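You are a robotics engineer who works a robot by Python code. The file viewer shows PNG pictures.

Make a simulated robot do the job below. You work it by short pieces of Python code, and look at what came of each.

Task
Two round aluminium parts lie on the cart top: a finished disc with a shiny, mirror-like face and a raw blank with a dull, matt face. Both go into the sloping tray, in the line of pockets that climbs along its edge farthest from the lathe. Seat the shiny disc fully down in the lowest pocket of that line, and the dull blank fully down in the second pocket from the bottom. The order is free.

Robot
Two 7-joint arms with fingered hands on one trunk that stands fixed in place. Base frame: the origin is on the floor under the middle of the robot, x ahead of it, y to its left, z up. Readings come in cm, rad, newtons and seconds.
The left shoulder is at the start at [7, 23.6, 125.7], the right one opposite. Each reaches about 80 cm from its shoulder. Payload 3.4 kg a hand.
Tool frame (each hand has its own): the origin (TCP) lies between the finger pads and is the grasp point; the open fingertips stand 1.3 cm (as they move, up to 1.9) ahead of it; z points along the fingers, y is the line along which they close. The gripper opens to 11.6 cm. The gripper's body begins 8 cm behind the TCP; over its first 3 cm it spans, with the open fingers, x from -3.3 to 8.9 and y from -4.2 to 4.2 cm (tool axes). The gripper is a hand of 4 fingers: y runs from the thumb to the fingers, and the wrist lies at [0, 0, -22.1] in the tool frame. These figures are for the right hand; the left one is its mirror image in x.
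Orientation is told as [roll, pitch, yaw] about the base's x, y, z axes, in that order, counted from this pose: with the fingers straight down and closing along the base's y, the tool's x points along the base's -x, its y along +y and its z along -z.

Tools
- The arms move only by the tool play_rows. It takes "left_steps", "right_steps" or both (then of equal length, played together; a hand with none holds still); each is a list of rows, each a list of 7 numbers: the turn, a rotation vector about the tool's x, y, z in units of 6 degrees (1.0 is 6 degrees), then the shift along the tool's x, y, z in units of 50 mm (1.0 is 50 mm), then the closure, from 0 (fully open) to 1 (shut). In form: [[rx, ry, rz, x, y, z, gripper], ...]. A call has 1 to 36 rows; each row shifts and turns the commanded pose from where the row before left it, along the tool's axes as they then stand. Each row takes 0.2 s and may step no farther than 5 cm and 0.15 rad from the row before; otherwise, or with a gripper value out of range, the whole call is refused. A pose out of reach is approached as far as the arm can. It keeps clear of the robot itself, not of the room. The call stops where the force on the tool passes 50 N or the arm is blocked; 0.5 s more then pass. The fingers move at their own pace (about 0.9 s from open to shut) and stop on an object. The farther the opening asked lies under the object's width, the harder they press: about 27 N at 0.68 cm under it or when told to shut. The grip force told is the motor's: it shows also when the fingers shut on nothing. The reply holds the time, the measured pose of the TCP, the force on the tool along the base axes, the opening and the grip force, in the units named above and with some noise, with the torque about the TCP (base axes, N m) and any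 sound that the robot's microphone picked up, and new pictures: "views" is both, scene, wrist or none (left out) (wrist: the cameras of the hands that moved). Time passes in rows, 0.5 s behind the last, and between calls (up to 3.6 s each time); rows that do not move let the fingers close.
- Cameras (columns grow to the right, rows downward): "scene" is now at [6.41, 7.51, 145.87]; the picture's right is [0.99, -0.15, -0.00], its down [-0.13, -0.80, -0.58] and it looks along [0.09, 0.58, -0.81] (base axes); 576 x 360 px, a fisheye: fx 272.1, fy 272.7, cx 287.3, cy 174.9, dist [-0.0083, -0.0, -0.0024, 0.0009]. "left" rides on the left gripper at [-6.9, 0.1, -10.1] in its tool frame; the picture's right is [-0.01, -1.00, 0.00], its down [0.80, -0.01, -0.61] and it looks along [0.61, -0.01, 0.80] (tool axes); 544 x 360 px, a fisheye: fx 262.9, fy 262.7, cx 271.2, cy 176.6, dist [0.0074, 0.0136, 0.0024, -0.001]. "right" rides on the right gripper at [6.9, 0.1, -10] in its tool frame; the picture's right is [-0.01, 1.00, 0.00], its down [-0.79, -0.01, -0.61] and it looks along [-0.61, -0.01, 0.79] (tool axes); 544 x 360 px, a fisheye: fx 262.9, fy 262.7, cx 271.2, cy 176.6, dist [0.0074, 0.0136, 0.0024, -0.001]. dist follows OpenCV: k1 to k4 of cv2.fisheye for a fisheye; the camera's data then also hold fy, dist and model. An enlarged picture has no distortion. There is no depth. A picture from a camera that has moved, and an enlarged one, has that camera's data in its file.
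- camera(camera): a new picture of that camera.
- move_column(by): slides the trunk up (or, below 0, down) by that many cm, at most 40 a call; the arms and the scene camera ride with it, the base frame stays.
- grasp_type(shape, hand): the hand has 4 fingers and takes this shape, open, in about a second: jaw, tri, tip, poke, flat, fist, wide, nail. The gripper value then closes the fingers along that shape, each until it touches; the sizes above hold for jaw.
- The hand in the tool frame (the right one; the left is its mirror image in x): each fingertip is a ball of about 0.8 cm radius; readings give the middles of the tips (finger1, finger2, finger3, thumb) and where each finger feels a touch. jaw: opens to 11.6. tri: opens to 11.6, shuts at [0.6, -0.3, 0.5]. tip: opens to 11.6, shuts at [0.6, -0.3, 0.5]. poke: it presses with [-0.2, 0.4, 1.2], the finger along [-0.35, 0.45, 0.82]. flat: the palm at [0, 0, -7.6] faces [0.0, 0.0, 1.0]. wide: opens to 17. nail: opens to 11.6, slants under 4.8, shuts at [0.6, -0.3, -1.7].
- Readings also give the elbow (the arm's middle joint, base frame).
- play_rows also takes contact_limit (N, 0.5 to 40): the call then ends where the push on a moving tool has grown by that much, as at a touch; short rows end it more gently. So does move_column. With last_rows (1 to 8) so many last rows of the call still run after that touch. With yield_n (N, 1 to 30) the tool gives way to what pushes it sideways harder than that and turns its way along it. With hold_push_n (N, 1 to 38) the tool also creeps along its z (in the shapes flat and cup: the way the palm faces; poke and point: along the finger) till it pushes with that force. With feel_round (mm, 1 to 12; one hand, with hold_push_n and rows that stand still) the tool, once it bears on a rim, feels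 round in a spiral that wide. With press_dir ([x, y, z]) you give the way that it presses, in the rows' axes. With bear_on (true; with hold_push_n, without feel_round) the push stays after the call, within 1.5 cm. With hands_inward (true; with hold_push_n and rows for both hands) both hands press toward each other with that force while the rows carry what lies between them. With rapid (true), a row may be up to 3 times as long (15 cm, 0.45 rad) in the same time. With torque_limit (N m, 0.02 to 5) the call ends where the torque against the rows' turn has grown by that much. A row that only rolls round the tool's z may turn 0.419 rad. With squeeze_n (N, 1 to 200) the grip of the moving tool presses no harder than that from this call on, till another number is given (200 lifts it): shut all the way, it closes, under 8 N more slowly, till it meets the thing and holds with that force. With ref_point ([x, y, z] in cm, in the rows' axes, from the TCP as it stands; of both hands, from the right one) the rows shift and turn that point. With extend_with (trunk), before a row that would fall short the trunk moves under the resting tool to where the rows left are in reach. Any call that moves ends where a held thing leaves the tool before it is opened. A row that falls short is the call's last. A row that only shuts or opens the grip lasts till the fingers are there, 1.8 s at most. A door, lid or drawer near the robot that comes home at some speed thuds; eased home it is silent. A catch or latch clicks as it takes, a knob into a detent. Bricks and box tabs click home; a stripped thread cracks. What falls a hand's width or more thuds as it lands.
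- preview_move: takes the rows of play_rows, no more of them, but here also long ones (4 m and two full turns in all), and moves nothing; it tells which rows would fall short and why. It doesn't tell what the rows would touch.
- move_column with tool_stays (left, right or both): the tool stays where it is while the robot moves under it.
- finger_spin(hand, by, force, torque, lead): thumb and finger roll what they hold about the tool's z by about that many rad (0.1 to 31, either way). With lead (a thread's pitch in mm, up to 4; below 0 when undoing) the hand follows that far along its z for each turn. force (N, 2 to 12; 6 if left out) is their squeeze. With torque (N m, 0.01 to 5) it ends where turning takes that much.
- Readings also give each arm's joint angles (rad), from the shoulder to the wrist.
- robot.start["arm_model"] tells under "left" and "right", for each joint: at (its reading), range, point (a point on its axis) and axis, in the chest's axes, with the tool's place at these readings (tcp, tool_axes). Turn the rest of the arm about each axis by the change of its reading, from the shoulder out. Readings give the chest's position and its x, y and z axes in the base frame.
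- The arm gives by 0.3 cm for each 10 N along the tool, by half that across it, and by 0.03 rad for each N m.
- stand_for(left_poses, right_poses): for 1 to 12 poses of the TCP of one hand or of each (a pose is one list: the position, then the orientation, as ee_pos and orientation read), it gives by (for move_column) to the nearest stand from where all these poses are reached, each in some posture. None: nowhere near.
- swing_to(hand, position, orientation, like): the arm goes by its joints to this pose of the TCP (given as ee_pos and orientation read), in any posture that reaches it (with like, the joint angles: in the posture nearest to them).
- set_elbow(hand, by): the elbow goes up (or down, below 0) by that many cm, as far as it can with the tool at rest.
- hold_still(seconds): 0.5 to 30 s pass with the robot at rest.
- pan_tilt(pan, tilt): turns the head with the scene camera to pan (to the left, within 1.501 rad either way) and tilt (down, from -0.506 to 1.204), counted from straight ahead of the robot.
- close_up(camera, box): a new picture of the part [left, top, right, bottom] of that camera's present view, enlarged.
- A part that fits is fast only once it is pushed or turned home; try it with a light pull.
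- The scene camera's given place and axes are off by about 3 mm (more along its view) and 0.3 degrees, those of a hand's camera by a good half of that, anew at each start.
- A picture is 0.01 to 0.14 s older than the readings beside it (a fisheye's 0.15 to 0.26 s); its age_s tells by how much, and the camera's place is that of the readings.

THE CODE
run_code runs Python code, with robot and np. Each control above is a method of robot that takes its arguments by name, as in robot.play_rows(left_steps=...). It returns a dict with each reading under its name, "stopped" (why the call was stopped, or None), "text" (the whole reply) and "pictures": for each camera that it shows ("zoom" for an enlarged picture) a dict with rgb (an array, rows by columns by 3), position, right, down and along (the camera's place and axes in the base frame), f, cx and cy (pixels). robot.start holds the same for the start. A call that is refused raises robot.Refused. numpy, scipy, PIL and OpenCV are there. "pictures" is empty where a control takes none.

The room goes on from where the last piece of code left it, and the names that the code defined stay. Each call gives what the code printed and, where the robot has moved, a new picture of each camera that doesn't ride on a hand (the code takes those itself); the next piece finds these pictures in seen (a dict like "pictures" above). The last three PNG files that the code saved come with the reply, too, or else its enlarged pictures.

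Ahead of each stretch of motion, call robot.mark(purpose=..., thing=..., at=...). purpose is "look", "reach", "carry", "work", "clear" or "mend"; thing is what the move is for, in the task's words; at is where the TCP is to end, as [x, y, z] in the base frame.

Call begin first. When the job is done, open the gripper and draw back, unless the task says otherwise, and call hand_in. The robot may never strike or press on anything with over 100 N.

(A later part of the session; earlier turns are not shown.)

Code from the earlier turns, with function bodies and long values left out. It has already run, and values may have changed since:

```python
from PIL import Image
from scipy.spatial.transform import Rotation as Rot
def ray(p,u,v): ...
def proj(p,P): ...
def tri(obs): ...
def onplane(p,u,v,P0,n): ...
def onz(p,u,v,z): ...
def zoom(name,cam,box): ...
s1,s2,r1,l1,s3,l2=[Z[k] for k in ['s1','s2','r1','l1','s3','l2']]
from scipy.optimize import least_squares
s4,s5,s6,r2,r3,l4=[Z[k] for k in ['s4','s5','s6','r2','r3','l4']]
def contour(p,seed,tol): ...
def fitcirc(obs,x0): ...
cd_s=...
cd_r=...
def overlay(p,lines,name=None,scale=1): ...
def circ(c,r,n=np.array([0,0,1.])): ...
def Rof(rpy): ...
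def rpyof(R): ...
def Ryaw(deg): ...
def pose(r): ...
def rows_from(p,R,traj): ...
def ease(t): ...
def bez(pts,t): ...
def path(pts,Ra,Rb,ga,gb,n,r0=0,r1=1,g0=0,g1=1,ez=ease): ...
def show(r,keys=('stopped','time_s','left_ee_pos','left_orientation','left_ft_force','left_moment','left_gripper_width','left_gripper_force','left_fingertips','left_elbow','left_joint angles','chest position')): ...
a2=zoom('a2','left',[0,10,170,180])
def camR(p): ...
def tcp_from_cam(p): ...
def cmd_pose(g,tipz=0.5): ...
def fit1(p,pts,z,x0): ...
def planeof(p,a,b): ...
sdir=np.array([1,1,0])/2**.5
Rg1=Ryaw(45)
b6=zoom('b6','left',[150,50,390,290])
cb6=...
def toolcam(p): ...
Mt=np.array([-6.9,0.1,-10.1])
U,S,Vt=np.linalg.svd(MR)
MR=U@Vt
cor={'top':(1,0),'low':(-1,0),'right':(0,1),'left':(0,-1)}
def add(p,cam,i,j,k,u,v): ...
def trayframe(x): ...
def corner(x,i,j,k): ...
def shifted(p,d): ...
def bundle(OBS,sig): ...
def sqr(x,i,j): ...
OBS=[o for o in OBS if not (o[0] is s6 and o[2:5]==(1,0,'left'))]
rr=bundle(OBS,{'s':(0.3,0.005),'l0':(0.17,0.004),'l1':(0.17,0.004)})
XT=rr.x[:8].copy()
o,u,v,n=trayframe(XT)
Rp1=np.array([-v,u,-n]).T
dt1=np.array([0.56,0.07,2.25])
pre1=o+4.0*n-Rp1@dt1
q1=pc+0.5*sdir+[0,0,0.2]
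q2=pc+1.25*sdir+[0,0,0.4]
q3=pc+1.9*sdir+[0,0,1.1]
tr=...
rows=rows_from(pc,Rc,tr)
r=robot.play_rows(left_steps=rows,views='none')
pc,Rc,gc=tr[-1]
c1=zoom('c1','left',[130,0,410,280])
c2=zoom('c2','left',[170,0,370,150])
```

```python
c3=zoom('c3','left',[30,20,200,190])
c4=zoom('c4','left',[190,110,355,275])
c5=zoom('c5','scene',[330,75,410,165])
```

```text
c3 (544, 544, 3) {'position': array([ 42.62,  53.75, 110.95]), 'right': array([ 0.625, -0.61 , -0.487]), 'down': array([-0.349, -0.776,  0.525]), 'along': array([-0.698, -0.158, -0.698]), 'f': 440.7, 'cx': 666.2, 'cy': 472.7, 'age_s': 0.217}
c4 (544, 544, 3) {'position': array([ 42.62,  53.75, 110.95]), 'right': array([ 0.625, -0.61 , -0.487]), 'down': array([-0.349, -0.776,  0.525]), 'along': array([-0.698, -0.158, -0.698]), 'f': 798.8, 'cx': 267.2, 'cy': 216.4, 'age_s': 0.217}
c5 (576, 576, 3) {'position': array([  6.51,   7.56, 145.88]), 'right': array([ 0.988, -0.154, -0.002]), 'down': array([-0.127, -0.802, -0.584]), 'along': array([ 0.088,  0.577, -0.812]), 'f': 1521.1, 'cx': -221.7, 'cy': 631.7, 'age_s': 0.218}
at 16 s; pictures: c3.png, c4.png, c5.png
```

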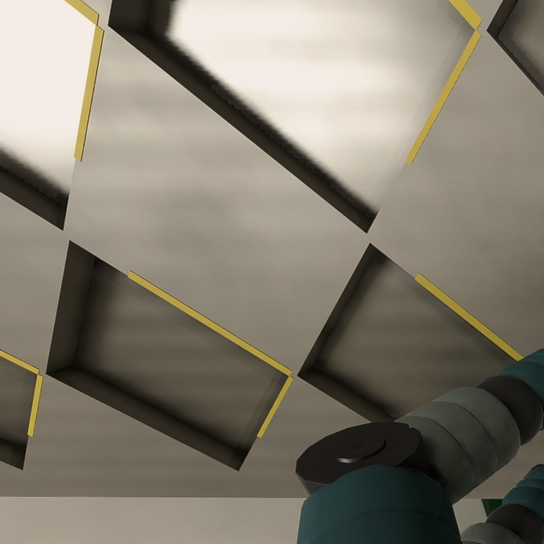

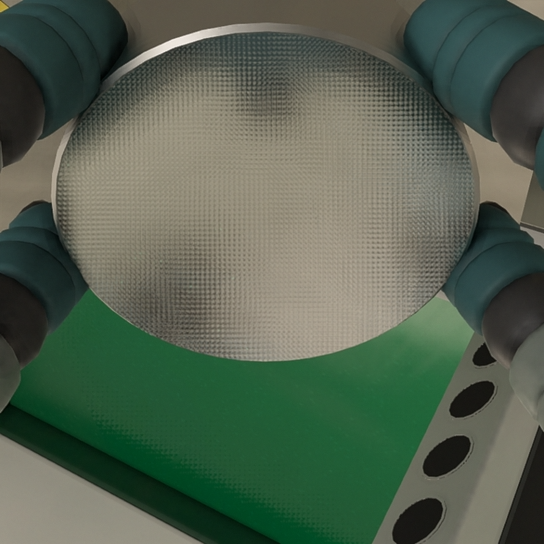

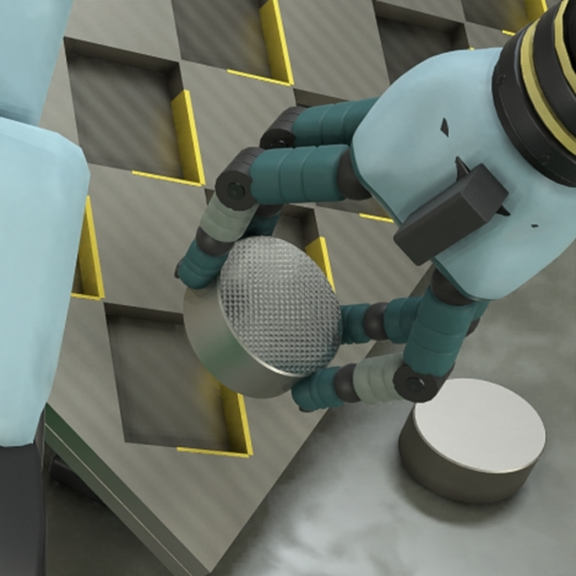

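```python
O2=[]
for (p,i,j,k,a) in [(c2,0,0,'right',(276.5,245)),(c2,0,1,'left',(277,233)),(c3,1,0,'right',(369.5,242)),(c3,1,1,'left',(367.5,234)),(c3,1,0,'top',(297,376)),(c3,2,0,'low',(289,376)),(c3,2,0,'left',(241,471)),(c3,2,0,'top',(46,374)),(c3,2,0,'right',(69,240)),(c3,2,1,'left',(63,231)),(c3,1,1,'top',(107,26)),(c3,0,1,'top',(486,33)),(c3,1,1,'low',(473,30)),(c3,3,0,'left',(23,471))]:
    O2.append((p,'l2',i,j,k,*a))
OBS+=O2
rr=bundle(OBS,{'s':(0.3,0.005),'l0':(0.17,0.004),'l1':(0.17,0.004),'l2':(0.17,0.004)});XT=rr.x[:8].copy()
print(np.round(rr.fun[2*(len(OBS)-len(O2)):2*len(OBS)].reshape(-1,2),1).tolist())
cam=shifted(c1,rr.x[8+18:8+24])
Rt=camR(cam)@MR.T; pt=cam['position']-Rt@Mt
o,u,v,n=trayframe(XT)
print('pocket centre in tool',Rt.T@(o-pt),'n',Rt.T@n,'u',Rt.T@u)
# held disc: top rim (outer edge of the chamfer) and bottom rim
top=np.array([(51,197),(56,158),(76,118),(115,70),(160,42),(210,28),(262,23),(315,28),(365,44),(410,68),(457,117),(476,158),(480,198)])
far=np.array([(90,291),(125,320),(175,346),(220,357),(266,361),(315,356),(360,344),(405,321),(442,291),(68,258),(465,255)])
bot=np.array([(190,381),(215,366),(245,357),(275,354),(305,357),(335,366),(360,379)])
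def fitheld(top,bot,R,ptop,pbot,far=None,tilt=True):
    def res(x):
        ax=np.array([x[3],x[4],1.]);ax/=np.linalg.norm(ax);c=x[:3];out=[]
        for pts,p,cc,RR_ in [(top,ptop,c,R),(bot,pbot,c+ax*x[5],R)]+([(far,ptop,c-ax*0.04,R-0.04)] if far is not None else []):
            for uu,vv in pts: out.append(np.linalg.norm(onplane(toolcam(p),uu,vv,cc,ax)-cc)-RR_)
        out+=[x[3]*(0.3 if tilt else 100),x[4]*(0.3 if tilt else 100)]
        return out
    q=least_squares(res,[0.5,0,-0.3,0,0,2.4]);return q.x,np.std(q.fun)
for R in [3.18,3.22,3.25,3.29]: print(R,fitheld(top,bot,R,c4,c2,far),fitheld(top,bot,R,c4,c2,far,False))
```

```text
centre [31.659 53.948 96.797] az,slope,roll [-45.169  29.263  -0.287] pitch,side 9.86133383446819 6.781866422691053 rms 0.6142604170370612
s [-0.244  0.025 -0.035  0.003 -0.003  0.002]
l0 [ 0.008 -0.073 -0.099 -0.001  0.     0.002]
l1 [ 0.023 -0.005  0.014 -0.001  0.003 -0.003]
l2 [ 0.039  0.069  0.095 -0.001  0.001  0.001]
[[-0.3, 0.0], [-0.6, 0.2], [0.0, 0.8], [-1.0, -0.2], [-0.2, 0.0], [0.7, -0.0], [-2.0, 0.4], [0.1, 0.4], [0.5, 0.3], [-0.1, 0.2], [0.2, -0.1], [-0.1, -2.3], [2.2, 0.1], [0.2, -0.5]]
pocket centre in tool [0.743 0.055 6.198] n [ 0.004 -0.002 -1.   ] u [-0.     1.    -0.002]
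3.18 (array([ 0.386,  0.064, -0.604, -0.032, -0.002,  2.234]), np.float64(0.016678271589524157)) (array([ 0.448,  0.062, -0.483, -0.   , -0.   ,  2.421]), np.float64(0.02965843851880246))
3.22 (array([ 0.478,  0.064, -0.484, -0.032, -0.002,  2.263]), np.float64(0.01685545650657879)) (array([ 0.541,  0.061, -0.362, -0.   , -0.   ,  2.452]), np.float64(0.029983297004093048))
3.25 (array([ 0.547,  0.063, -0.395, -0.032, -0.002,  2.284]), np.float64(0.016988455003701455)) (array([ 0.61 ,  0.061, -0.271, -0.   , -0.   ,  2.475]), np.float64(0.030226985235536824))
3.29 (array([ 0.639,  0.063, -0.275, -0.032, -0.002,  2.312]), np.float64(0.01716592828298845)) (array([ 0.703,  0.06 , -0.15 , -0.   , -0.   ,  2.505]), np.float64(0.030551959536359186))
at 16 s; pictures: none, as the robot has not moved
```

```python
for (i,j,k,a) in [(0,0,'top',(104,302)),(0,0,'left',(125,442)),(0,0,'low',(249,454)),(1,0,'low',(100,296)),(1,1,'top',(63,37)),(1,1,'right',(178,63)),(1,1,'left',(81,163)),(1,1,'low',(201,183)),(1,2,'low',(290,82)),(1,2,'left',(181,59)),(0,3,'top',(372,1)),(0,2,'top',(294,89))]:
    OBS.append((c5,'s2',i,j,k,*a))
rr=bundle(OBS,{'s':(0.3,0.005),'l0':(0.17,0.004),'l1':(0.17,0.004),'l2':(0.17,0.004),'s2':(0.3,0.005)});XT=rr.x[:8].copy()
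cam=shifted(c1,rr.x[26:32]);Rt=camR(cam)@MR.T; pt=cam['position']-Rt@Mt
o,u,v,n=trayframe(XT);print('pocket centre in tool',Rt.T@(o-pt))
c5s=shifted(c5,rr.x[32:38])
ims=[]
for R,c,ax,h in [(3.25,[0.61,0.061,-0.271],[0,0,1],2.475),(3.25,[0.547,0.063,-0.395],[-0.032,0,1],2.284),(3.18,[0.448,0.062,-0.483],[0,0,1],2.42)]:
    ax=Rt@np.array(ax,float);ax/=np.linalg.norm(ax);C=pt+Rt@c
    ims.append(overlay(c5s,[(circ(C,R,ax),(255,0,0)),(circ(C+ax*h,R,ax),(0,255,0))],scale=3)[660:1230,510:1080])
Image.fromarray(np.hstack(ims)).save('o4.png')
```

```text
centre [31.662 53.936 96.794] az,slope,roll [-45.07   29.174  -0.157] pitch,side 9.86681236872293 6.782744151175705 rms 0.6288262435066208
s [-0.263  0.064  0.016  0.002 -0.003  0.002]
l0 [ 0.01  -0.076 -0.089 -0.002  0.     0.002]
l1 [ 0.03  -0.018  0.013 -0.001  0.003 -0.003]
l2 [ 0.039  0.072  0.09  -0.002  0.001  0.   ]
s2 [-0.018  0.004 -0.061  0.004  0.001  0.003]
pocket centre in tool [0.747 0.054 6.192]
at 16 s; pictures: o4.png
```

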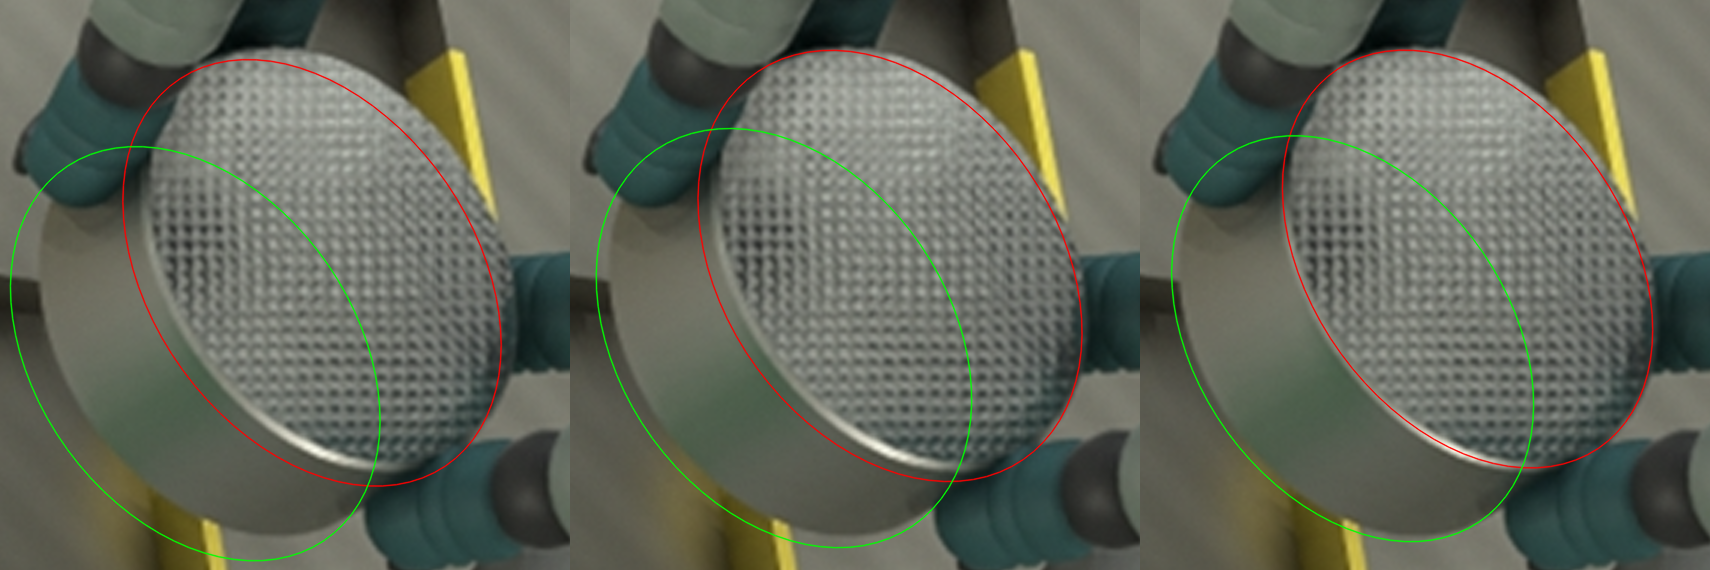

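```python
tgt=pc+Rc@np.array([0.32,-0.03,3.65])
tr=path([pc,pc+Rc@np.array([0.32,-0.03,1.6]),tgt],Rc,Rc,gc,gc,5)
r=robot.play_rows(left_steps=rows_from(pc,Rc,tr),views='none');print(r['text'].split('right_ee_pos')[0],r['stopped'])
pc,Rc,gc=tr[-1]
d0=robot.camera(camera='left')['pictures']['left']
d1=zoom('d1','left',[170,20,370,170])
d2=zoom('d2','left',[30,20,200,190])
d3=zoom('d3','scene',[330,95,400,165])
```

```text
time_s: 17.5
left_ee_pos: [32.64, 53.31, 99.06]
left_orientation: [0.509, -0.001, 0.787]
left_ft_force: [0.6, -0.7, -2.4]
left_moment: [0.01, 0.01, -0.01]
left_gripper_width: 4.43
left_gripper_force: 19.8
left_shape: jaw
left_fingertips: [[-1.83, 2.68, 0.4], [1.82, 3.44, 0.46], [1.92, -3.33, 0.48], [-1.89, -2.56, 0.41]]
left_touch: [[-1.59, 2.49, 0.4], [1.7, 2.91, 0.53], [1.8, -2.99, 0.51], [-1.54, -2.33, 0.41]]
left_joint angles: [-0.492, 2.22, -0.173, 1.81, -1.342, 1.23, -0.485]
left_elbow: [17.07, 45.87, 138.57]
 None
d1 (544, 544, 3) {'position': array([ 40.96,  54.75, 107.75]), 'right': array([ 0.625, -0.61 , -0.487]), 'down': array([-0.348, -0.777,  0.525]), 'along': array([-0.698, -0.159, -0.698]), 'f': 598.2, 'cx': 275.4, 'cy': 492.8, 'age_s': 0.213}
d2 (544, 544, 3) {'position': array([ 40.96,  54.75, 107.75]), 'right': array([ 0.625, -0.61 , -0.487]), 'down': array([-0.348, -0.777,  0.525]), 'along': array([-0.698, -0.159, -0.698]), 'f': 440.7, 'cx': 666.2, 'cy': 472.7, 'age_s': 0.213}
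d3 (576, 576, 3) {'position': array([  6.52,   7.55, 145.87]), 'right': array([ 0.988, -0.154, -0.002]), 'down': array([-0.127, -0.802, -0.584]), 'along': array([ 0.088,  0.577, -0.812]), 'f': 1942.2, 'cx': -307.9, 'cy': 635.9, 'age_s': 0.215}
at 18 s; pictures: scene, d1.png, d2.png, d3.png
```

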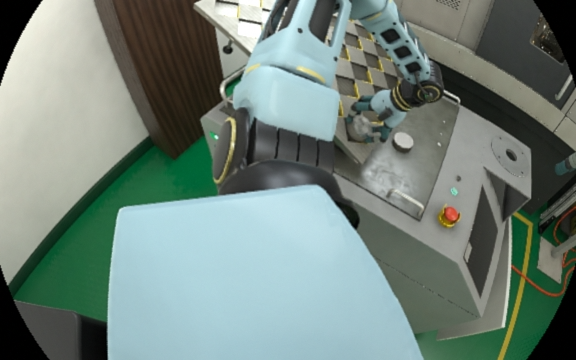

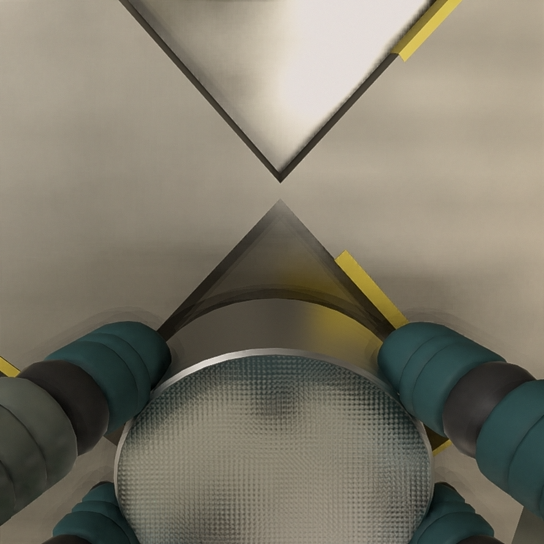

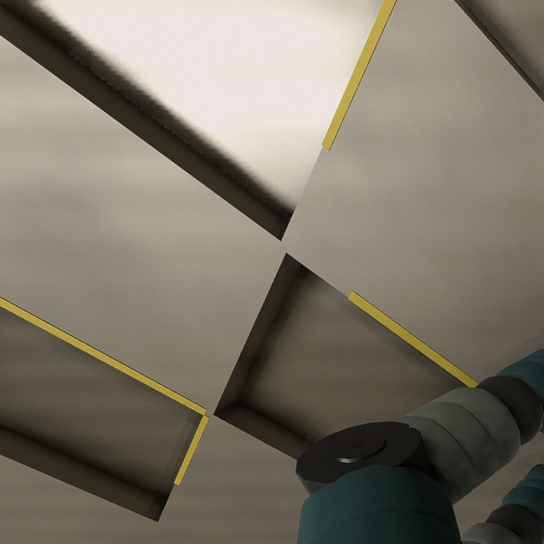

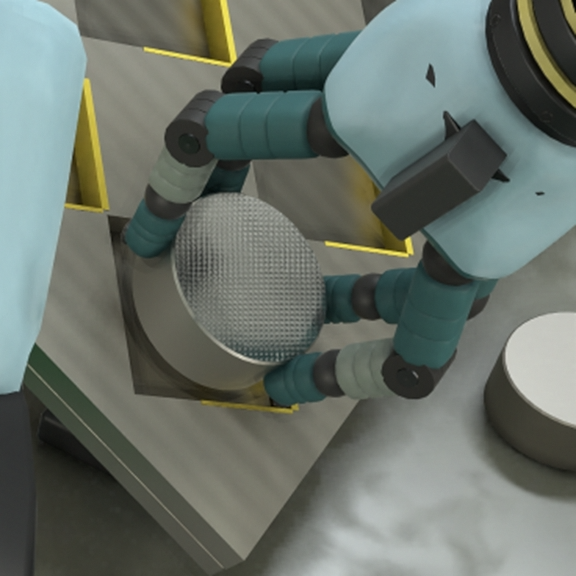

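```python
def locate(obs,XT,ref):
    # camera correction from tray corners, tray model fixed; gives the tool's pose in the tray model's frame
    def res(d):
        out=[]
        for p,i,j,k,a in obs: out+=list((proj(shifted(p,d),corner(XT,i,j,k))[0]-a)/1.0)
        return out+list(d[:3]/0.25)+list(d[3:]/0.004)
    q=least_squares(res,np.zeros(6),loss='soft_l1',f_scale=1.5)
    cam=shifted(ref,q.x);Rt=camR(cam)@MR.T
    print('corr',q.x,'rms',np.std(q.fun))
    return cam['position']-Rt@Mt,Rt
pt,Rt=locate([(d1,0,0,'right',(280,198)),(d1,0,1,'left',(280.5,183)),(d2,1,0,'right',(286,253)),(d2,1,1,'left',(281,241)),(d2,1,0,'top',(213,415)),(d2,2,0,'low',(204,416)),(d2,2,0,'left',(159,522))],XT,d1)
print('pocket centre in tool',Rt.T@(o-pt),Rt.T@n)
tc=toolcam(d1);dd=np.array([0.44,0.062,-0.483])
sq_t=(sqr(XT,0,0)-pt)@Rt
overlay(tc,[(circ(dd,3.18),(255,0,0)),(circ(dd+[0,0,2.42],3.18),(0,255,0)),(sq_t,(0,0,255))],'o5.png',2);
```

```text
corr [ 0.03   0.091 -0.028 -0.001  0.001 -0.002] rms 0.46081404094287076
pocket centre in tool [ 0.318 -0.016  2.355] [ 0.002 -0.    -1.   ]
at 18 s; pictures: o5.png
```

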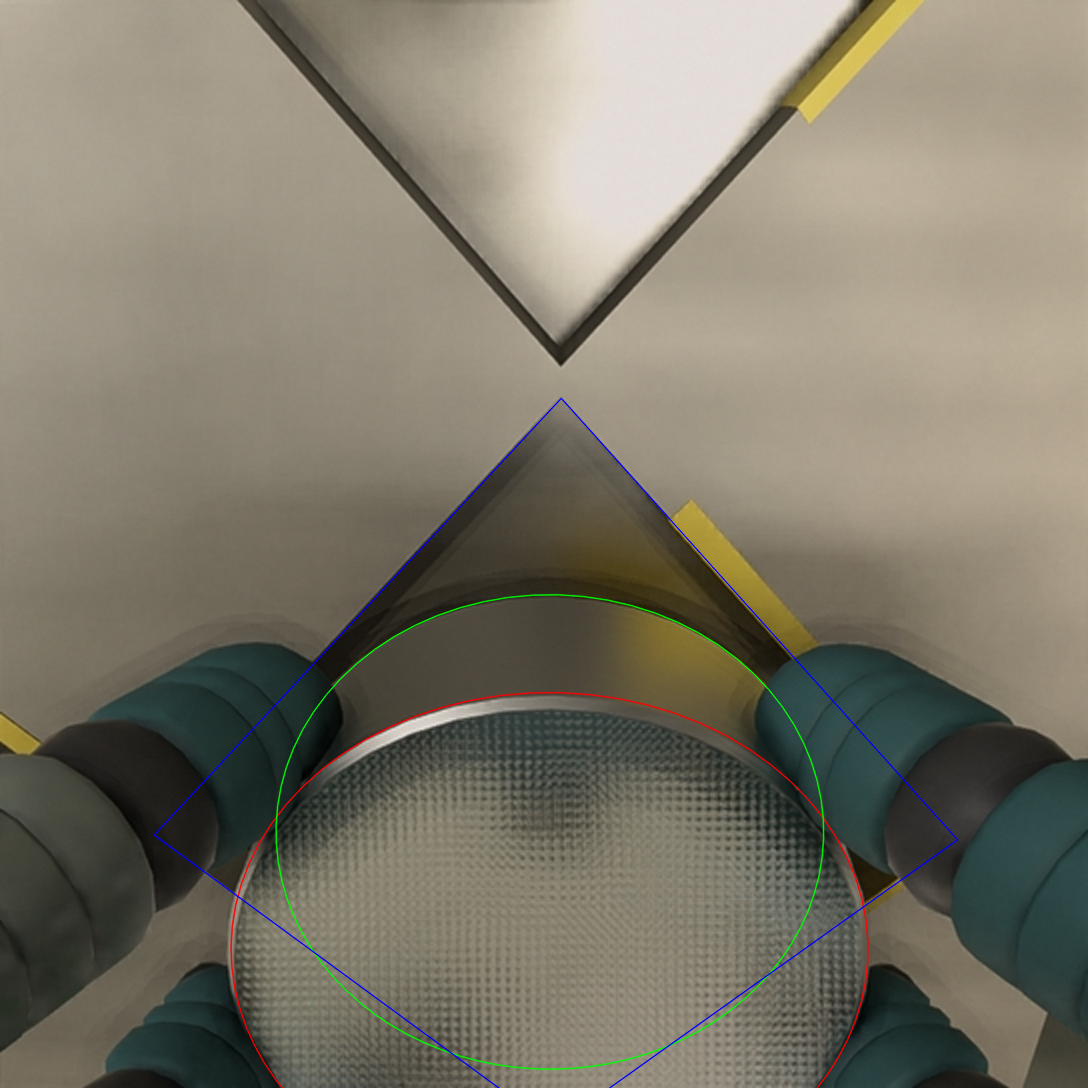

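```python
rows=[[0,0,0,-0.07/5,-0.11/5,0.2/5,gc]]+[[0,0,0,0,0,0.2/5,gc]]*7
r=robot.play_rows(left_steps=rows,contact_limit=5,views='none');print(r['text'].split('right_ee_pos')[0],r['stopped'])
pm,Rm=pose(r);print('moved',Rc.T@(pm-pc))
e1=zoom('e1','left',[150,40,390,280])
e3=zoom('e3','scene',[330,95,400,165])
```

```text
time_s: 19.9
left_ee_pos: [32.61, 53.55, 97.87]
left_orientation: [0.508, 0.0, 0.788]
left_ft_force: [0.0, -1.5, 0.1]
left_moment: [-0.06, -0.04, 0.02]
left_gripper_width: 4.43
left_gripper_force: 20.2
left_shape: jaw
left_fingertips: [[-1.83, 2.68, 0.4], [1.82, 3.44, 0.46], [1.92, -3.33, 0.48], [-1.89, -2.56, 0.41]]
left_touch: [[-1.46, 2.4, 0.41], [1.66, 3.16, 0.5], [1.72, -3.01, 0.52], [-1.56, -2.26, 0.33]]
left_joint angles: [-0.524, 2.203, -0.173, 1.796, -1.36, 1.208, -0.482]
left_elbow: [17.19, 45.99, 137.94]
 stopped in row 8 (left hand): the force on the tool changed by as much as was asked; the commanded pose now lies on the row's line, as far along as the tool got
moved [-0.111 -0.243  1.216]
e1 (544, 544, 3) {'position': array([ 40.75,  55.17, 106.66]), 'right': array([ 0.626, -0.611, -0.485]), 'down': array([-0.348, -0.776,  0.526]), 'along': array([-0.698, -0.16 , -0.698]), 'f': 502.3, 'cx': 274.9, 'cy': 314.6, 'age_s': 0.232}
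e3 (576, 576, 3) {'position': array([  6.51,   7.49, 145.87]), 'right': array([ 0.988, -0.154, -0.002]), 'down': array([-0.127, -0.802, -0.584]), 'along': array([ 0.088,  0.578, -0.812]), 'f': 1942.2, 'cx': -307.9, 'cy': 635.9, 'age_s': 0.2}
at 20 s; pictures: scene, e1.png, e3.png
```

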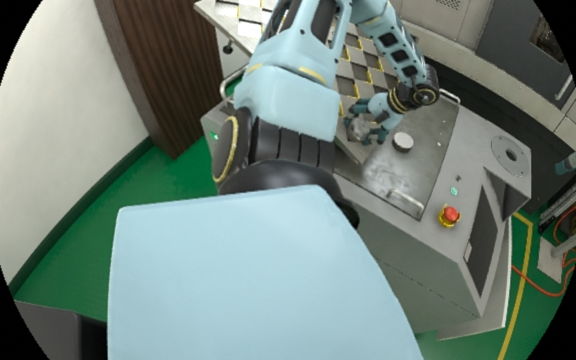

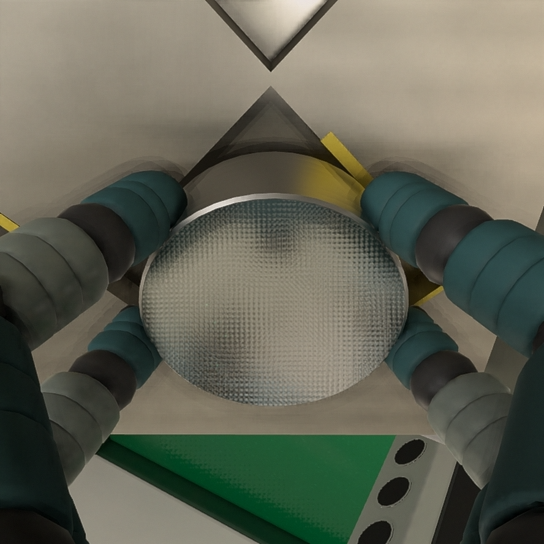

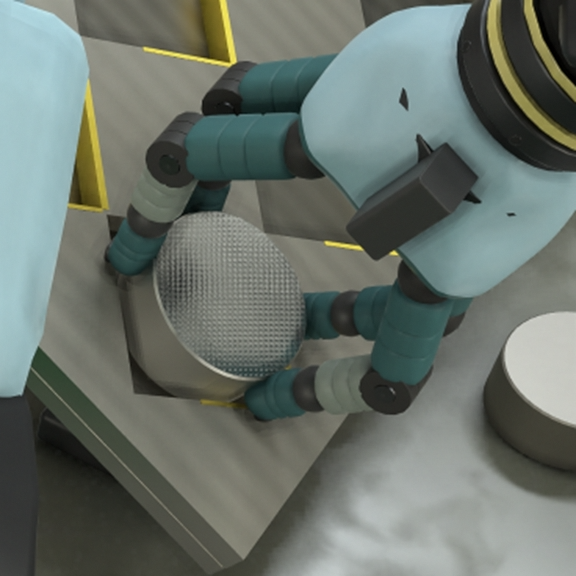

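```python
pc,Rc=cmd_pose(gc,0.44);print(pc,rpyof(Rc))
tgt=pc+5.5*n
robot.mark(purpose='clear',thing='shiny disc',at=[float(x) for x in tgt])
tr=[(pc+0.03*n,Rc,0.40),(pc+0.06*n,Rc,0.32),(pc+0.1*n,Rc,0.30)]+path([pc+0.1*n,tgt],Rc,Rc,0.30,0.30,5)
r=robot.play_rows(left_steps=rows_from(pc,Rc,tr),views='none');print(r['text'].split('right_ee_pos')[0],r['stopped'])
pc,Rc,gc=tr[-1]
f0=robot.camera(camera='left')['pictures']['left']
f1=zoom('f1','left',[190,30,355,195])
f2=zoom('f2','left',[60,10,230,180])
f3=zoom('f3','scene',[330,100,390,160])
```

```text
[32.47  53.673 97.859] [ 0.51  -0.001  0.788]
time_s: 22.8
left_ee_pos: [34.38, 51.75, 102.7]
left_orientation: [0.506, -0.001, 0.785]
left_ft_force: [-1.0, -0.4, 0.4]
left_moment: [-0.01, -0.01, -0.01]
left_gripper_width: 8.07
left_gripper_force: 0.1
left_shape: jaw
left_fingertips: [[-1.95, 4.83, 0.51], [2.0, 4.95, 0.44], [1.84, -4.85, 0.5], [-1.84, -4.85, 0.52]]
left_joint angles: [-0.443, 2.264, -0.119, 1.806, -1.278, 1.319, -0.503]
left_elbow: [16.95, 44.67, 140.21]
 None
f1 (544, 544, 3) {'position': array([ 42.55,  53.18, 111.5 ]), 'right': array([ 0.626, -0.61 , -0.485]), 'down': array([-0.35 , -0.776,  0.525]), 'along': array([-0.697, -0.159, -0.699]), 'f': 750.4, 'cx': 267.3, 'cy': 486.7, 'age_s': 0.226}
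f2 (544, 544, 3) {'position': array([ 42.55,  53.18, 111.5 ]), 'right': array([ 0.626, -0.61 , -0.485]), 'down': array([-0.35 , -0.776,  0.525]), 'along': array([-0.697, -0.159, -0.699]), 'f': 509.9, 'cx': 624.4, 'cy': 514.2, 'age_s': 0.226}
f3 (576, 576, 3) {'position': array([  6.5 ,   7.49, 145.88]), 'right': array([ 0.988, -0.154, -0.002]), 'down': array([-0.127, -0.802, -0.584]), 'along': array([ 0.088,  0.578, -0.812]), 'f': 2148.7, 'cx': -320.9, 'cy': 666.1, 'age_s': 0.227}
at 23 s; pictures: scene, f1.png, f2.png, f3.png
```

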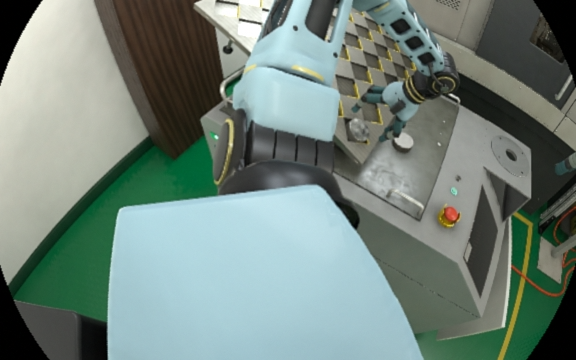

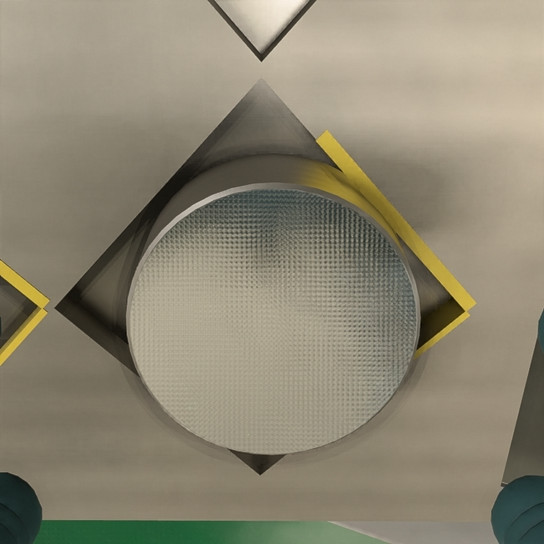

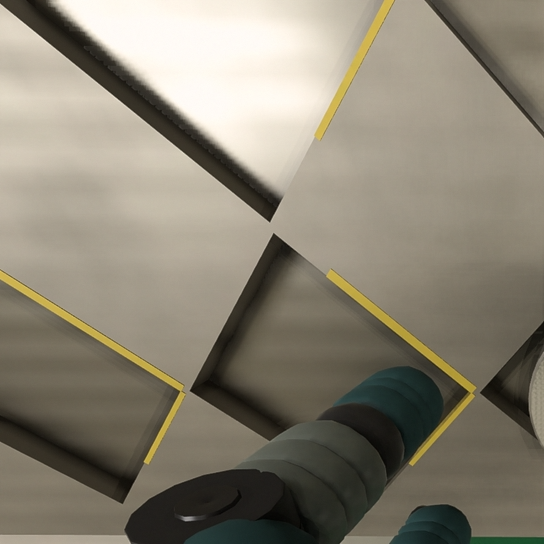

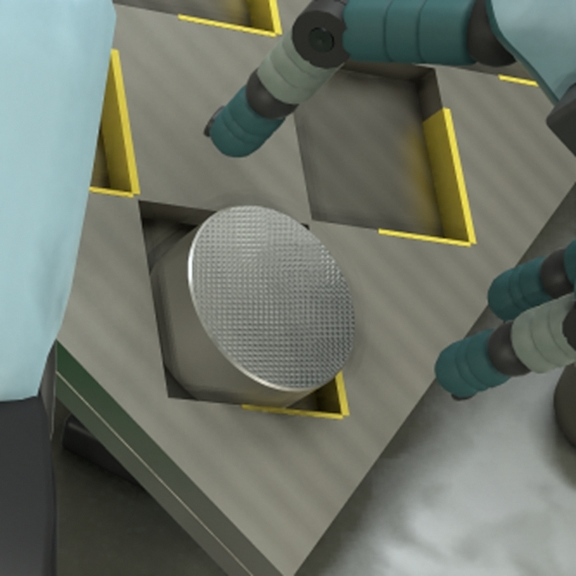

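```python
def corr(obs,XT,sig=(0.25,0.004)):
    def res(d):
        out=[]
        for p,i,j,k,a in obs: out+=list((proj(shifted(p,d),corner(XT,i,j,k))[0]-a)/1.0)
        return out+list(d[:3]/sig[0])+list(d[3:]/sig[1])
    q=least_squares(res,np.zeros(6),loss='soft_l1',f_scale=1.5);print('corr',q.x,np.std(q.fun));return q.x
dl=corr([(f1,0,0,'right',(261.5,77)),(f1,0,1,'left',(261.5,62)),(f1,0,0,'top',(54,308)),(f1,0,0,'left',(260,475)),(f1,0,0,'low',(466,310)),(f2,1,0,'right',(273,233)),(f2,1,1,'left',(271,222)),(f2,1,0,'top',(189,391)),(f2,2,0,'left',(123,504))],XT)
ds=corr([(f3,0,0,'top',(138,200)),(f3,0,0,'left',(168,397)),(f3,0,0,'low',(343,414)),(f3,1,0,'low',(133,193)),(f3,0,1,'left',(312,219)),(f3,0,1,'right',(436,68)),(f3,0,1,'low',(470,242)),(f3,1,1,'low',(275,33))],XT,(0.3,0.005))
def fitseat(obs,C0,R=3.175):
    def res(x):
        ax=n+x[3]*u+x[4]*v;ax/=np.linalg.norm(ax);c=C0+x[0]*u+x[1]*v+x[2]*n
        return [np.linalg.norm(onplane(p,a,b,c,ax)-c)-R for p,pts in obs for a,b in pts]
    q=least_squares(res,[0,0,1.4,0,0]);print('u,v,height,tilt',q.x,np.std(q.fun));return q.x
t1=[(126,320),(135,275),(160,232),(205,196),(272,182),(335,195),(385,232),(412,275),(421,322),(412,365),(385,408),(335,443),(272,455),(212,443),(163,408),(135,365)]
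t3=[(187,265),(195,232),(218,211),(250,205),(290,218),(325,248),(348,285),(356,322),(349,357),(326,383),(292,393),(255,382),(218,349),(195,308)]
x=fitseat([(shifted(f1,dl),t1),(shifted(f3,ds),t3)],o)
C=o+x[0]*u+x[1]*v+x[2]*n
overlay(shifted(f1,dl),[(circ(C,3.175,n),(255,0,0)),(circ(C-2.42*n,3.175,n),(0,255,0)),(sqr(XT,0,0),(0,0,255)),(sqr(XT,0,0)-1.1*n,(255,0,255))],'o6.png',2);
# the blank
S0=rr.x[8:14];L1_=rr.x[20:26];S2=rr.x[32:38]
cd_a=[(360,20),(372,80),(400,135),(435,172),(466,182),(495,170),(520,125),(534,60)]
print(fitcirc([(shifted(s5,S0),cd_s),(shifted(a2,L1_),cd_a)],[49,54,90.7,3.2]))
print(fit1(shifted(s5,S0),cd_s,90.8,[49,54,3.2]),fit1(shifted(a2,L1_),cd_a,90.8,[49,54,3.2]),fit1(r3,cd_r,90.8,[49,54,3.2]))
```

```text
corr [-0.056  0.219 -0.366 -0.    -0.001 -0.001] 0.541961282661585
corr [-0.023  0.061  0.054  0.002  0.     0.003] 0.36700658386587953
u,v,height,tilt [-0.282 -0.028  1.318  0.015 -0.005] 0.028324582584839785
(array([48.695, 54.298, 90.721,  3.177]), np.float64(0.037037034498487824))
(array([48.631, 54.243,  3.172]), np.float64(0.03462574091106978)) (array([48.703, 54.252,  3.177]), np.float64(0.03523211284936704)) (array([48.559, 53.366,  3.132]), np.float64(0.03727754033861515))
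at 23 s; pictures: o6.png
```

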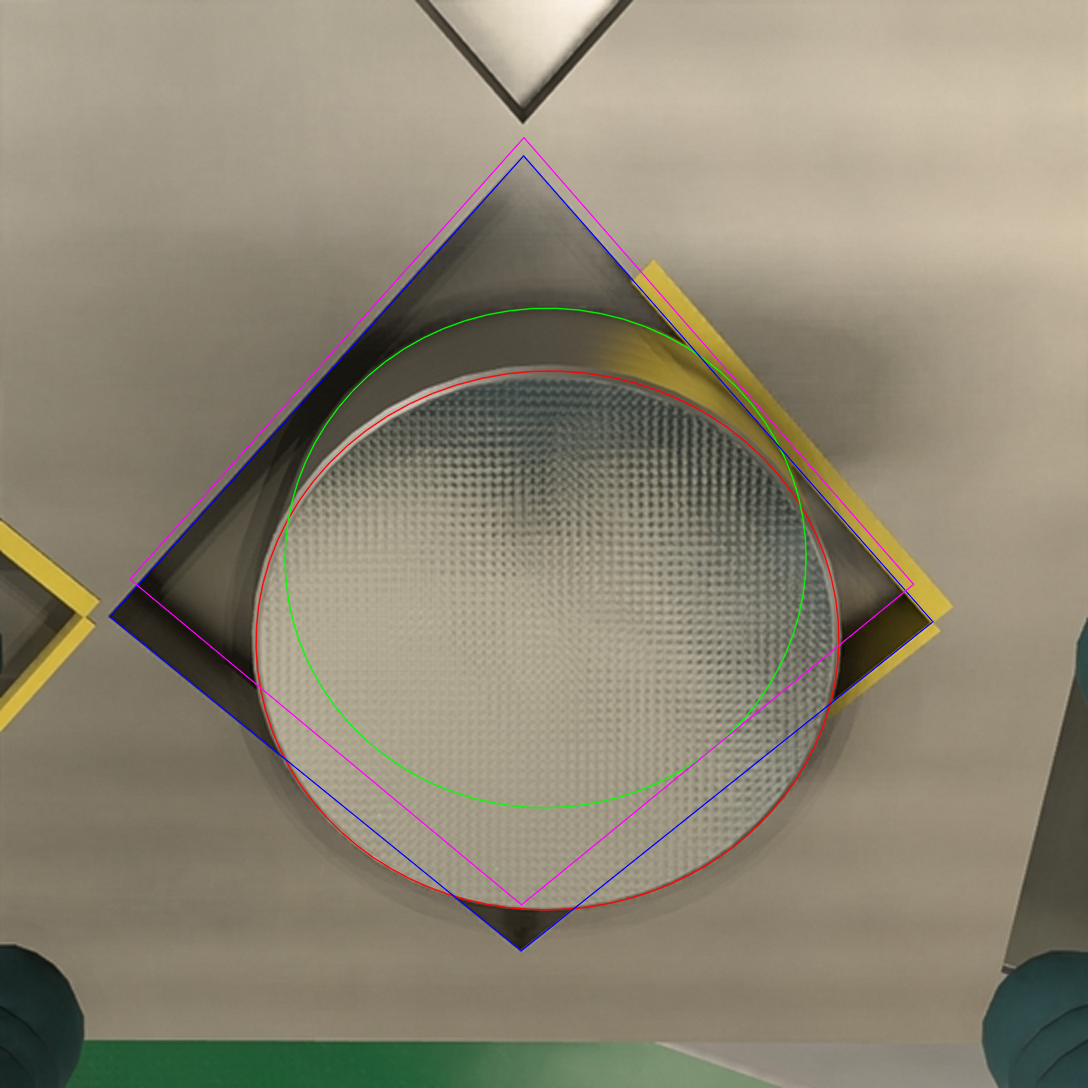

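```python
pc,Rc=cmd_pose(gc,0.49)
D2=np.array([48.68,54.26,90.8]);Rg2=Ryaw(-45)
tgt=D2+[0,0,4.2]
tr=path([pc,pc+2*n+[6,0,0],D2+[0,0,11],tgt],Rc,Rg2,gc,0.30,16,r1=0.92,ez=lambda t:0.6*t+0.4*(3*t*t-2*t**3))
for q,Q,g in tr:
    f=np.array([q+Q@[a,b,0.5] for a in (-1.9,1.9) for b in (-4.85,4.85)]);a=(f-o)@u;h=(f-o)@n
    print(q,h[a>-9].min().round(1) if (a>-9).any() else None,f[:,2].min().round(1))
rows=rows_from(pc,Rc,tr)
pv=robot.preview_move(left_steps=rows)['text'];print(pv)
if pv.startswith('every row is in reach'):
    robot.mark(purpose='reach',thing='dull blank',at=[48.68,54.26,90.75])
    r=robot.play_rows(left_steps=rows,views='none');print(r['text'].split('right_ee_pos')[0],r['stopped'])
    pc,Rc,gc=tr[-1]
    g0=robot.camera(camera='left')['pictures']['left']
    g2=zoom('g2','scene',[370,100,440,170])
    g1=zoom('g1','left',[150,30,390,270])
    overlay(g1,[(circ(D2,3.175),(255,0,0))],'g1.png',2)
```

```text
[ 35.23   51.686 102.875] 6.7 100.1
[ 36.25   51.655 103.049] 7.1 100.4
[ 37.415  51.68  103.168] 7.4 100.6
[ 38.69   51.771 103.201] 7.7 100.7
[ 40.036  51.932 103.12 ] 7.9 100.8
[ 41.408  52.158 102.907] 8.0 100.7
[ 42.758  52.436 102.55 ] 7.9 100.6
[ 44.04   52.747 102.044] 7.7 100.3
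[ 45.209  53.07  101.394] 7.4 99.8
[ 46.23   53.382 100.615] 7.0 99.3
[47.075 53.662 99.729] 6.4 98.6
[47.731 53.895 98.767] 5.8 97.9
[48.199 54.069 97.768] 5.0 97.1
[48.493 54.184 96.774] 4.3 96.2
[48.64  54.244 95.835] None 95.3
[48.68 54.26 95.  ] None 94.5
every row is in reach
left fingertips at the last pose, as now bent (base frame): [[53.4, 56.3, 94.5], [50.8, 59.0, 94.5], [44.0, 52.2, 94.5], [46.7, 49.5, 94.5]]
time_s: 26.6
left_ee_pos: [48.75, 54.22, 94.96]
left_orientation: [-0.005, 0.002, -0.782]
left_ft_force: [0.4, 1.1, 0.5]
left_moment: [-0.02, 0.01, -0.02]
left_gripper_width: 8.07
left_gripper_force: 0.0
left_shape: jaw
left_fingertips: [[-1.95, 4.83, 0.51], [2.0, 4.95, 0.44], [1.84, -4.85, 0.5], [-1.84, -4.85, 0.52]]
left_joint angles: [-1.121, 2.114, 0.475, 1.107, -0.995, 1.091, -2.548]
left_elbow: [21.83, 46.61, 129.9]
 None
g2 (576, 576, 3) {'position': array([  6.55,   7.54, 145.87]), 'right': array([ 0.988, -0.155, -0.003]), 'down': array([-0.127, -0.802, -0.584]), 'along': array([ 0.088,  0.577, -0.812]), 'f': 1711.0, 'cx': -537.3, 'cy': 575.8, 'age_s': 0.229}
g1 (544, 544, 3) {'position': array([ 53.67,  49.56, 104.92]), 'right': array([-0.697, -0.717,  0.006]), 'down': array([-0.566,  0.556,  0.609]), 'along': array([-0.44 ,  0.421, -0.793]), 'f': 494.4, 'cx': 274.9, 'cy': 339.5, 'age_s': 0.227}
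at 27 s; pictures: scene, g2.png, g1.png
```

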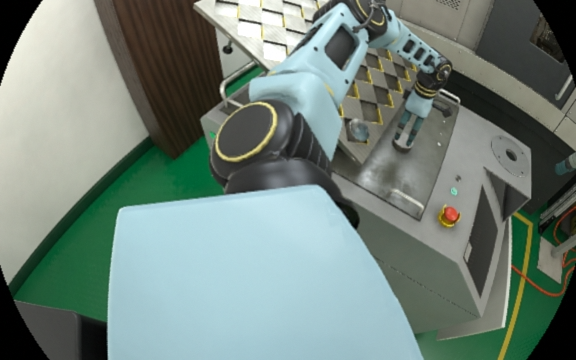

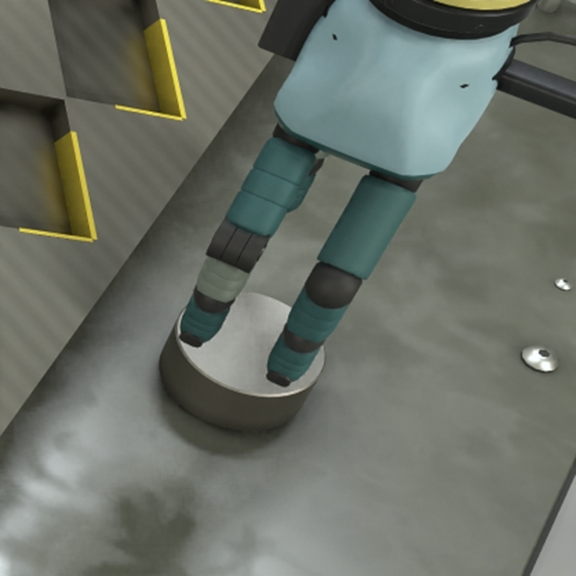

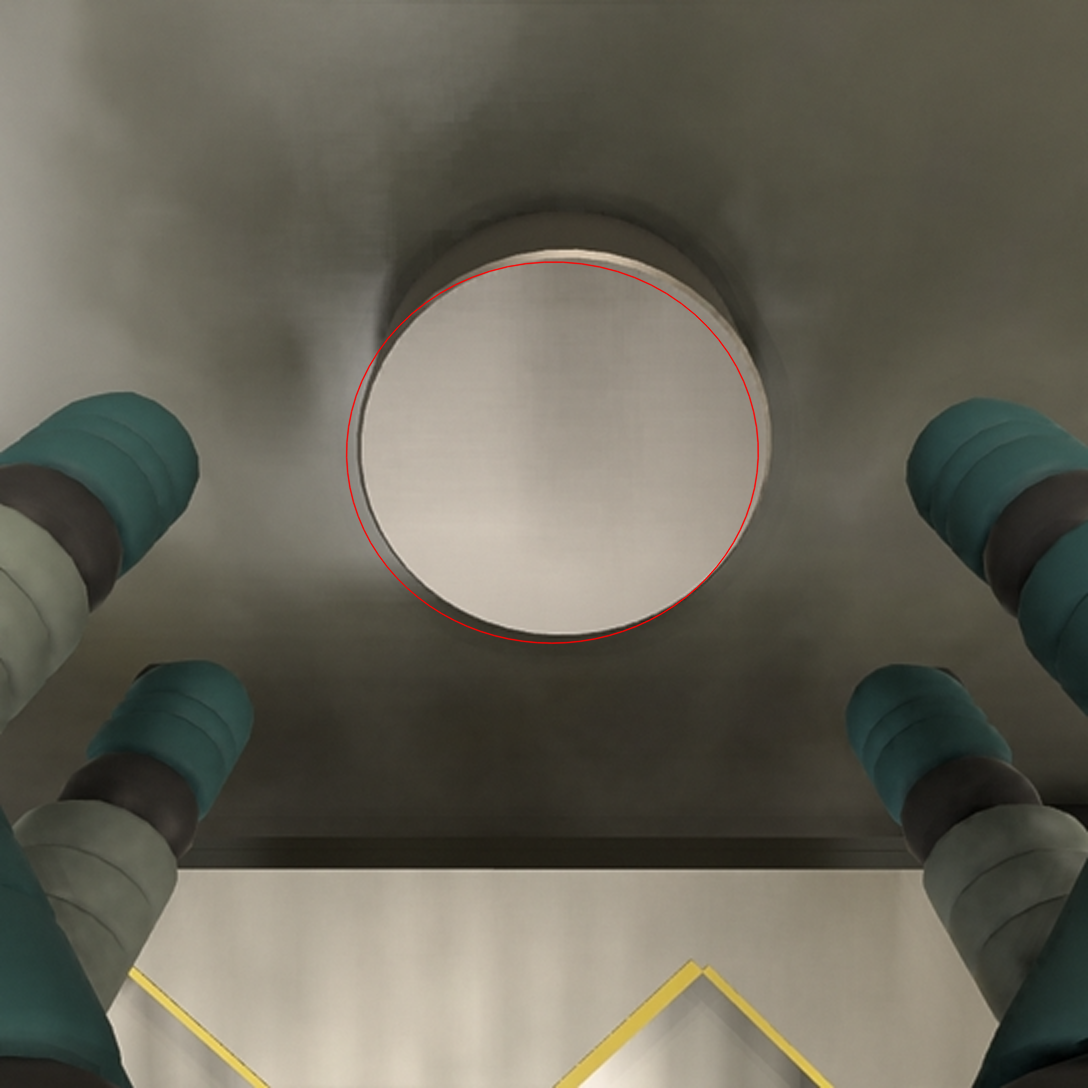

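```python
cg1=np.array([(358,445),(372,370),(415,305),(480,263),(565,249),(650,265),(715,308),(757,370),(771,440),(757,515),(715,575),(645,621),(563,636),(480,620),(412,575),(371,515)])/2
def fitR(p,pts,R=3.175):
    q=least_squares(lambda x:[np.linalg.norm(onz(p,a,b,x[2])-x)-R for a,b in pts],[0,0,4.]);return q.x,np.std(q.fun)
xt,e=fitR(toolcam(g1),cg1);print(xt,e)
pc,Rc=cmd_pose(gc,0.49);print(pc,rpyof(Rc))
G2=pc+Rc@(np.array([xt[0]+0.1,xt[1],0]));G2[2]=90.75;print(G2)
tr=path([pc,[G2[0],G2[1],93],G2],Rc,Rg2,gc,gc,8,ez=lambda t:t)
r=robot.play_rows(left_steps=rows_from(pc,Rc,tr),views='none',contact_limit=6);print(r['text'].split('right_ee_pos')[0],r['stopped'])
pc,Rc,gc=tr[-1]
g3=zoom('g3','left',[150,50,390,290])
```

```text
[-0.302 -0.173  4.006] 0.014613414202100834
[48.725 54.246 94.99 ] [-0.     0.    -0.786]
[48.746 53.981 90.75 ]
time_s: 29.3
left_ee_pos: [48.66, 53.97, 91.22]
left_orientation: [0.004, -0.002, -0.788]
left_ft_force: [0.0, 0.9, 0.5]
left_moment: [0.0, -0.03, 0.01]
left_gripper_width: 8.07
left_gripper_force: 0.1
left_shape: jaw
left_fingertips: [[-1.95, 4.83, 0.51], [2.0, 4.95, 0.44], [1.84, -4.85, 0.5], [-1.84, -4.85, 0.52]]
left_joint angles: [-1.152, 2.372, 0.038, 1.07, -0.433, 0.855, -2.78]
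left_elbow: [26.35, 42.73, 131.19]
left hand out of reach, approached as far as the arm can: row 8 (row 8: joint 1 at its end (1 is at the shoulder); short by 0.5 cm and 0.0 rad)
 None
g3 (544, 544, 3) {'position': array([ 53.51,  49.25, 101.23]), 'right': array([-0.702, -0.712, -0.003]), 'down': array([-0.568,  0.558,  0.605]), 'along': array([-0.429,  0.426, -0.797]), 'f': 509.9, 'cx': 274.9, 'cy': 289.0, 'age_s': 0.218}
at 29 s; pictures: scene, g3.png
```

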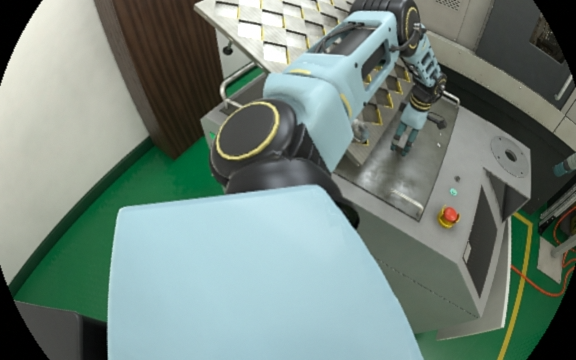

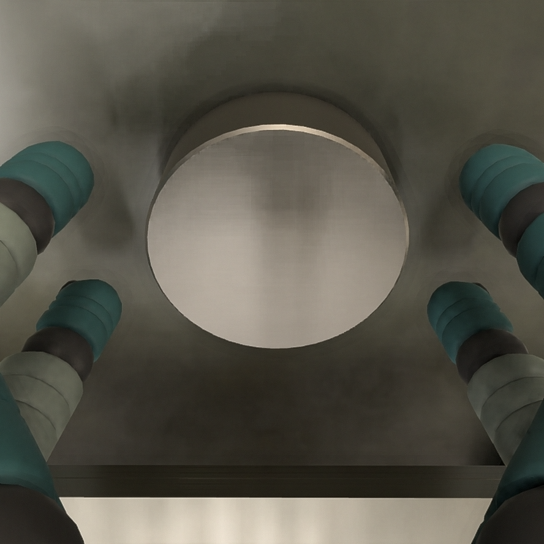

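```python
cg3=np.array([(146,235),(155,196),(181,160),(223,134),(278,124),(333,135),(375,161),(401,197),(410,237),(401,277),(373,313),(330,339),(277,349),(224,339),(182,312),(155,275)])
xt,e=fitR(toolcam(g3),cg3);print(xt,e)
pc,Rc=cmd_pose(gc,0.49);print(pc,rpyof(Rc))
```

```text
[-0.074 -0.029  0.32 ] 0.01545073314507284
[48.692 53.981 91.24 ] [ 0.002 -0.    -0.785]
at 29 s; pictures: scene
```

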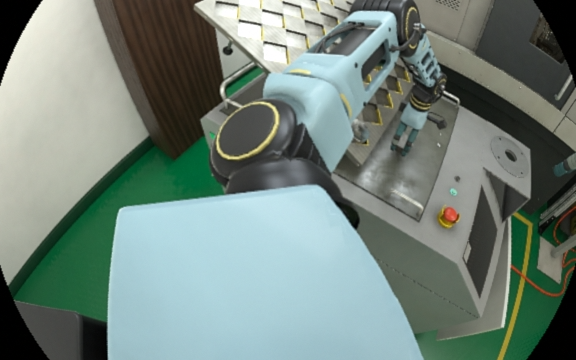

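```python
r=robot.move_column(by=-0.47);print(r['text'].split('right_ee_pos')[0],r['stopped'])
g4=zoom('g4','left',[150,50,390,290])
if abs(r['left_ee_pos'][2]-90.77)<0.2 and r['stopped'] is None:
    r=robot.play_rows(left_steps=[[0,0,0,0,0,0,0.75]],squeeze_n=20,views='none');print(r['text'].split('right_ee_pos')[0],r['stopped'])
    gc=0.75
    g5=zoom('g5','left',[150,50,390,290])
```

```text
time_s: 30.0
left_ee_pos: [48.7, 53.96, 90.8]
left_orientation: [0.004, -0.002, -0.788]
left_ft_force: [-0.2, 0.0, 0.1]
left_moment: [-0.01, 0.0, 0.01]
left_gripper_width: 8.07
left_gripper_force: 0.0
left_shape: jaw
left_fingertips: [[-1.95, 4.83, 0.51], [2.0, 4.95, 0.44], [1.84, -4.85, 0.5], [-1.84, -4.85, 0.52]]
left_joint angles: [-1.141, 2.386, 0.012, 1.075, -0.401, 0.852, -2.793]
left_elbow: [26.5, 42.27, 131.03]
 None
g4 (544, 544, 3) {'position': array([ 53.56,  49.16, 100.76]), 'right': array([-0.703, -0.711, -0.003]), 'down': array([-0.568,  0.558,  0.605]), 'along': array([-0.429,  0.427, -0.796]), 'f': 509.9, 'cx': 274.9, 'cy': 289.0, 'age_s': 0.207}
time_s: 31.4
left_ee_pos: [48.69, 53.96, 90.76]
left_orientation: [0.004, -0.002, -0.788]
left_ft_force: [0.8, -0.9, -0.3]
left_mean force: [0.06, -0.06, -0.11]
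left_moment: [0.03, 0.01, -0.02]
left_gripper_width: 4.6
left_gripper_force: 19.6
left_shape: jaw
left_fingertips: [[-1.93, 3.11, 0.38], [1.88, 3.5, 0.52], [1.95, -3.21, 0.49], [-1.93, -2.94, 0.34]]
left_touch: [[-1.61, 2.65, 0.41], [1.71, 2.93, 0.42], [1.72, -2.8, 0.51], [-1.53, -2.42, 0.4]]
left_joint angles: [-1.143, 2.386, 0.012, 1.077, -0.401, 0.85, -2.793]
left_elbow: [26.5, 42.27, 131.03]
 None
g5 (544, 544, 3) {'position': array([ 53.55,  49.16, 100.71]), 'right': array([-0.703, -0.711, -0.004]), 'down': array([-0.568,  0.558,  0.606]), 'along': array([-0.429,  0.428, -0.796]), 'f': 509.9, 'cx': 274.9, 'cy': 289.0, 'age_s': 0.237}
at 31 s; pictures: scene, g4.png, g5.png
```

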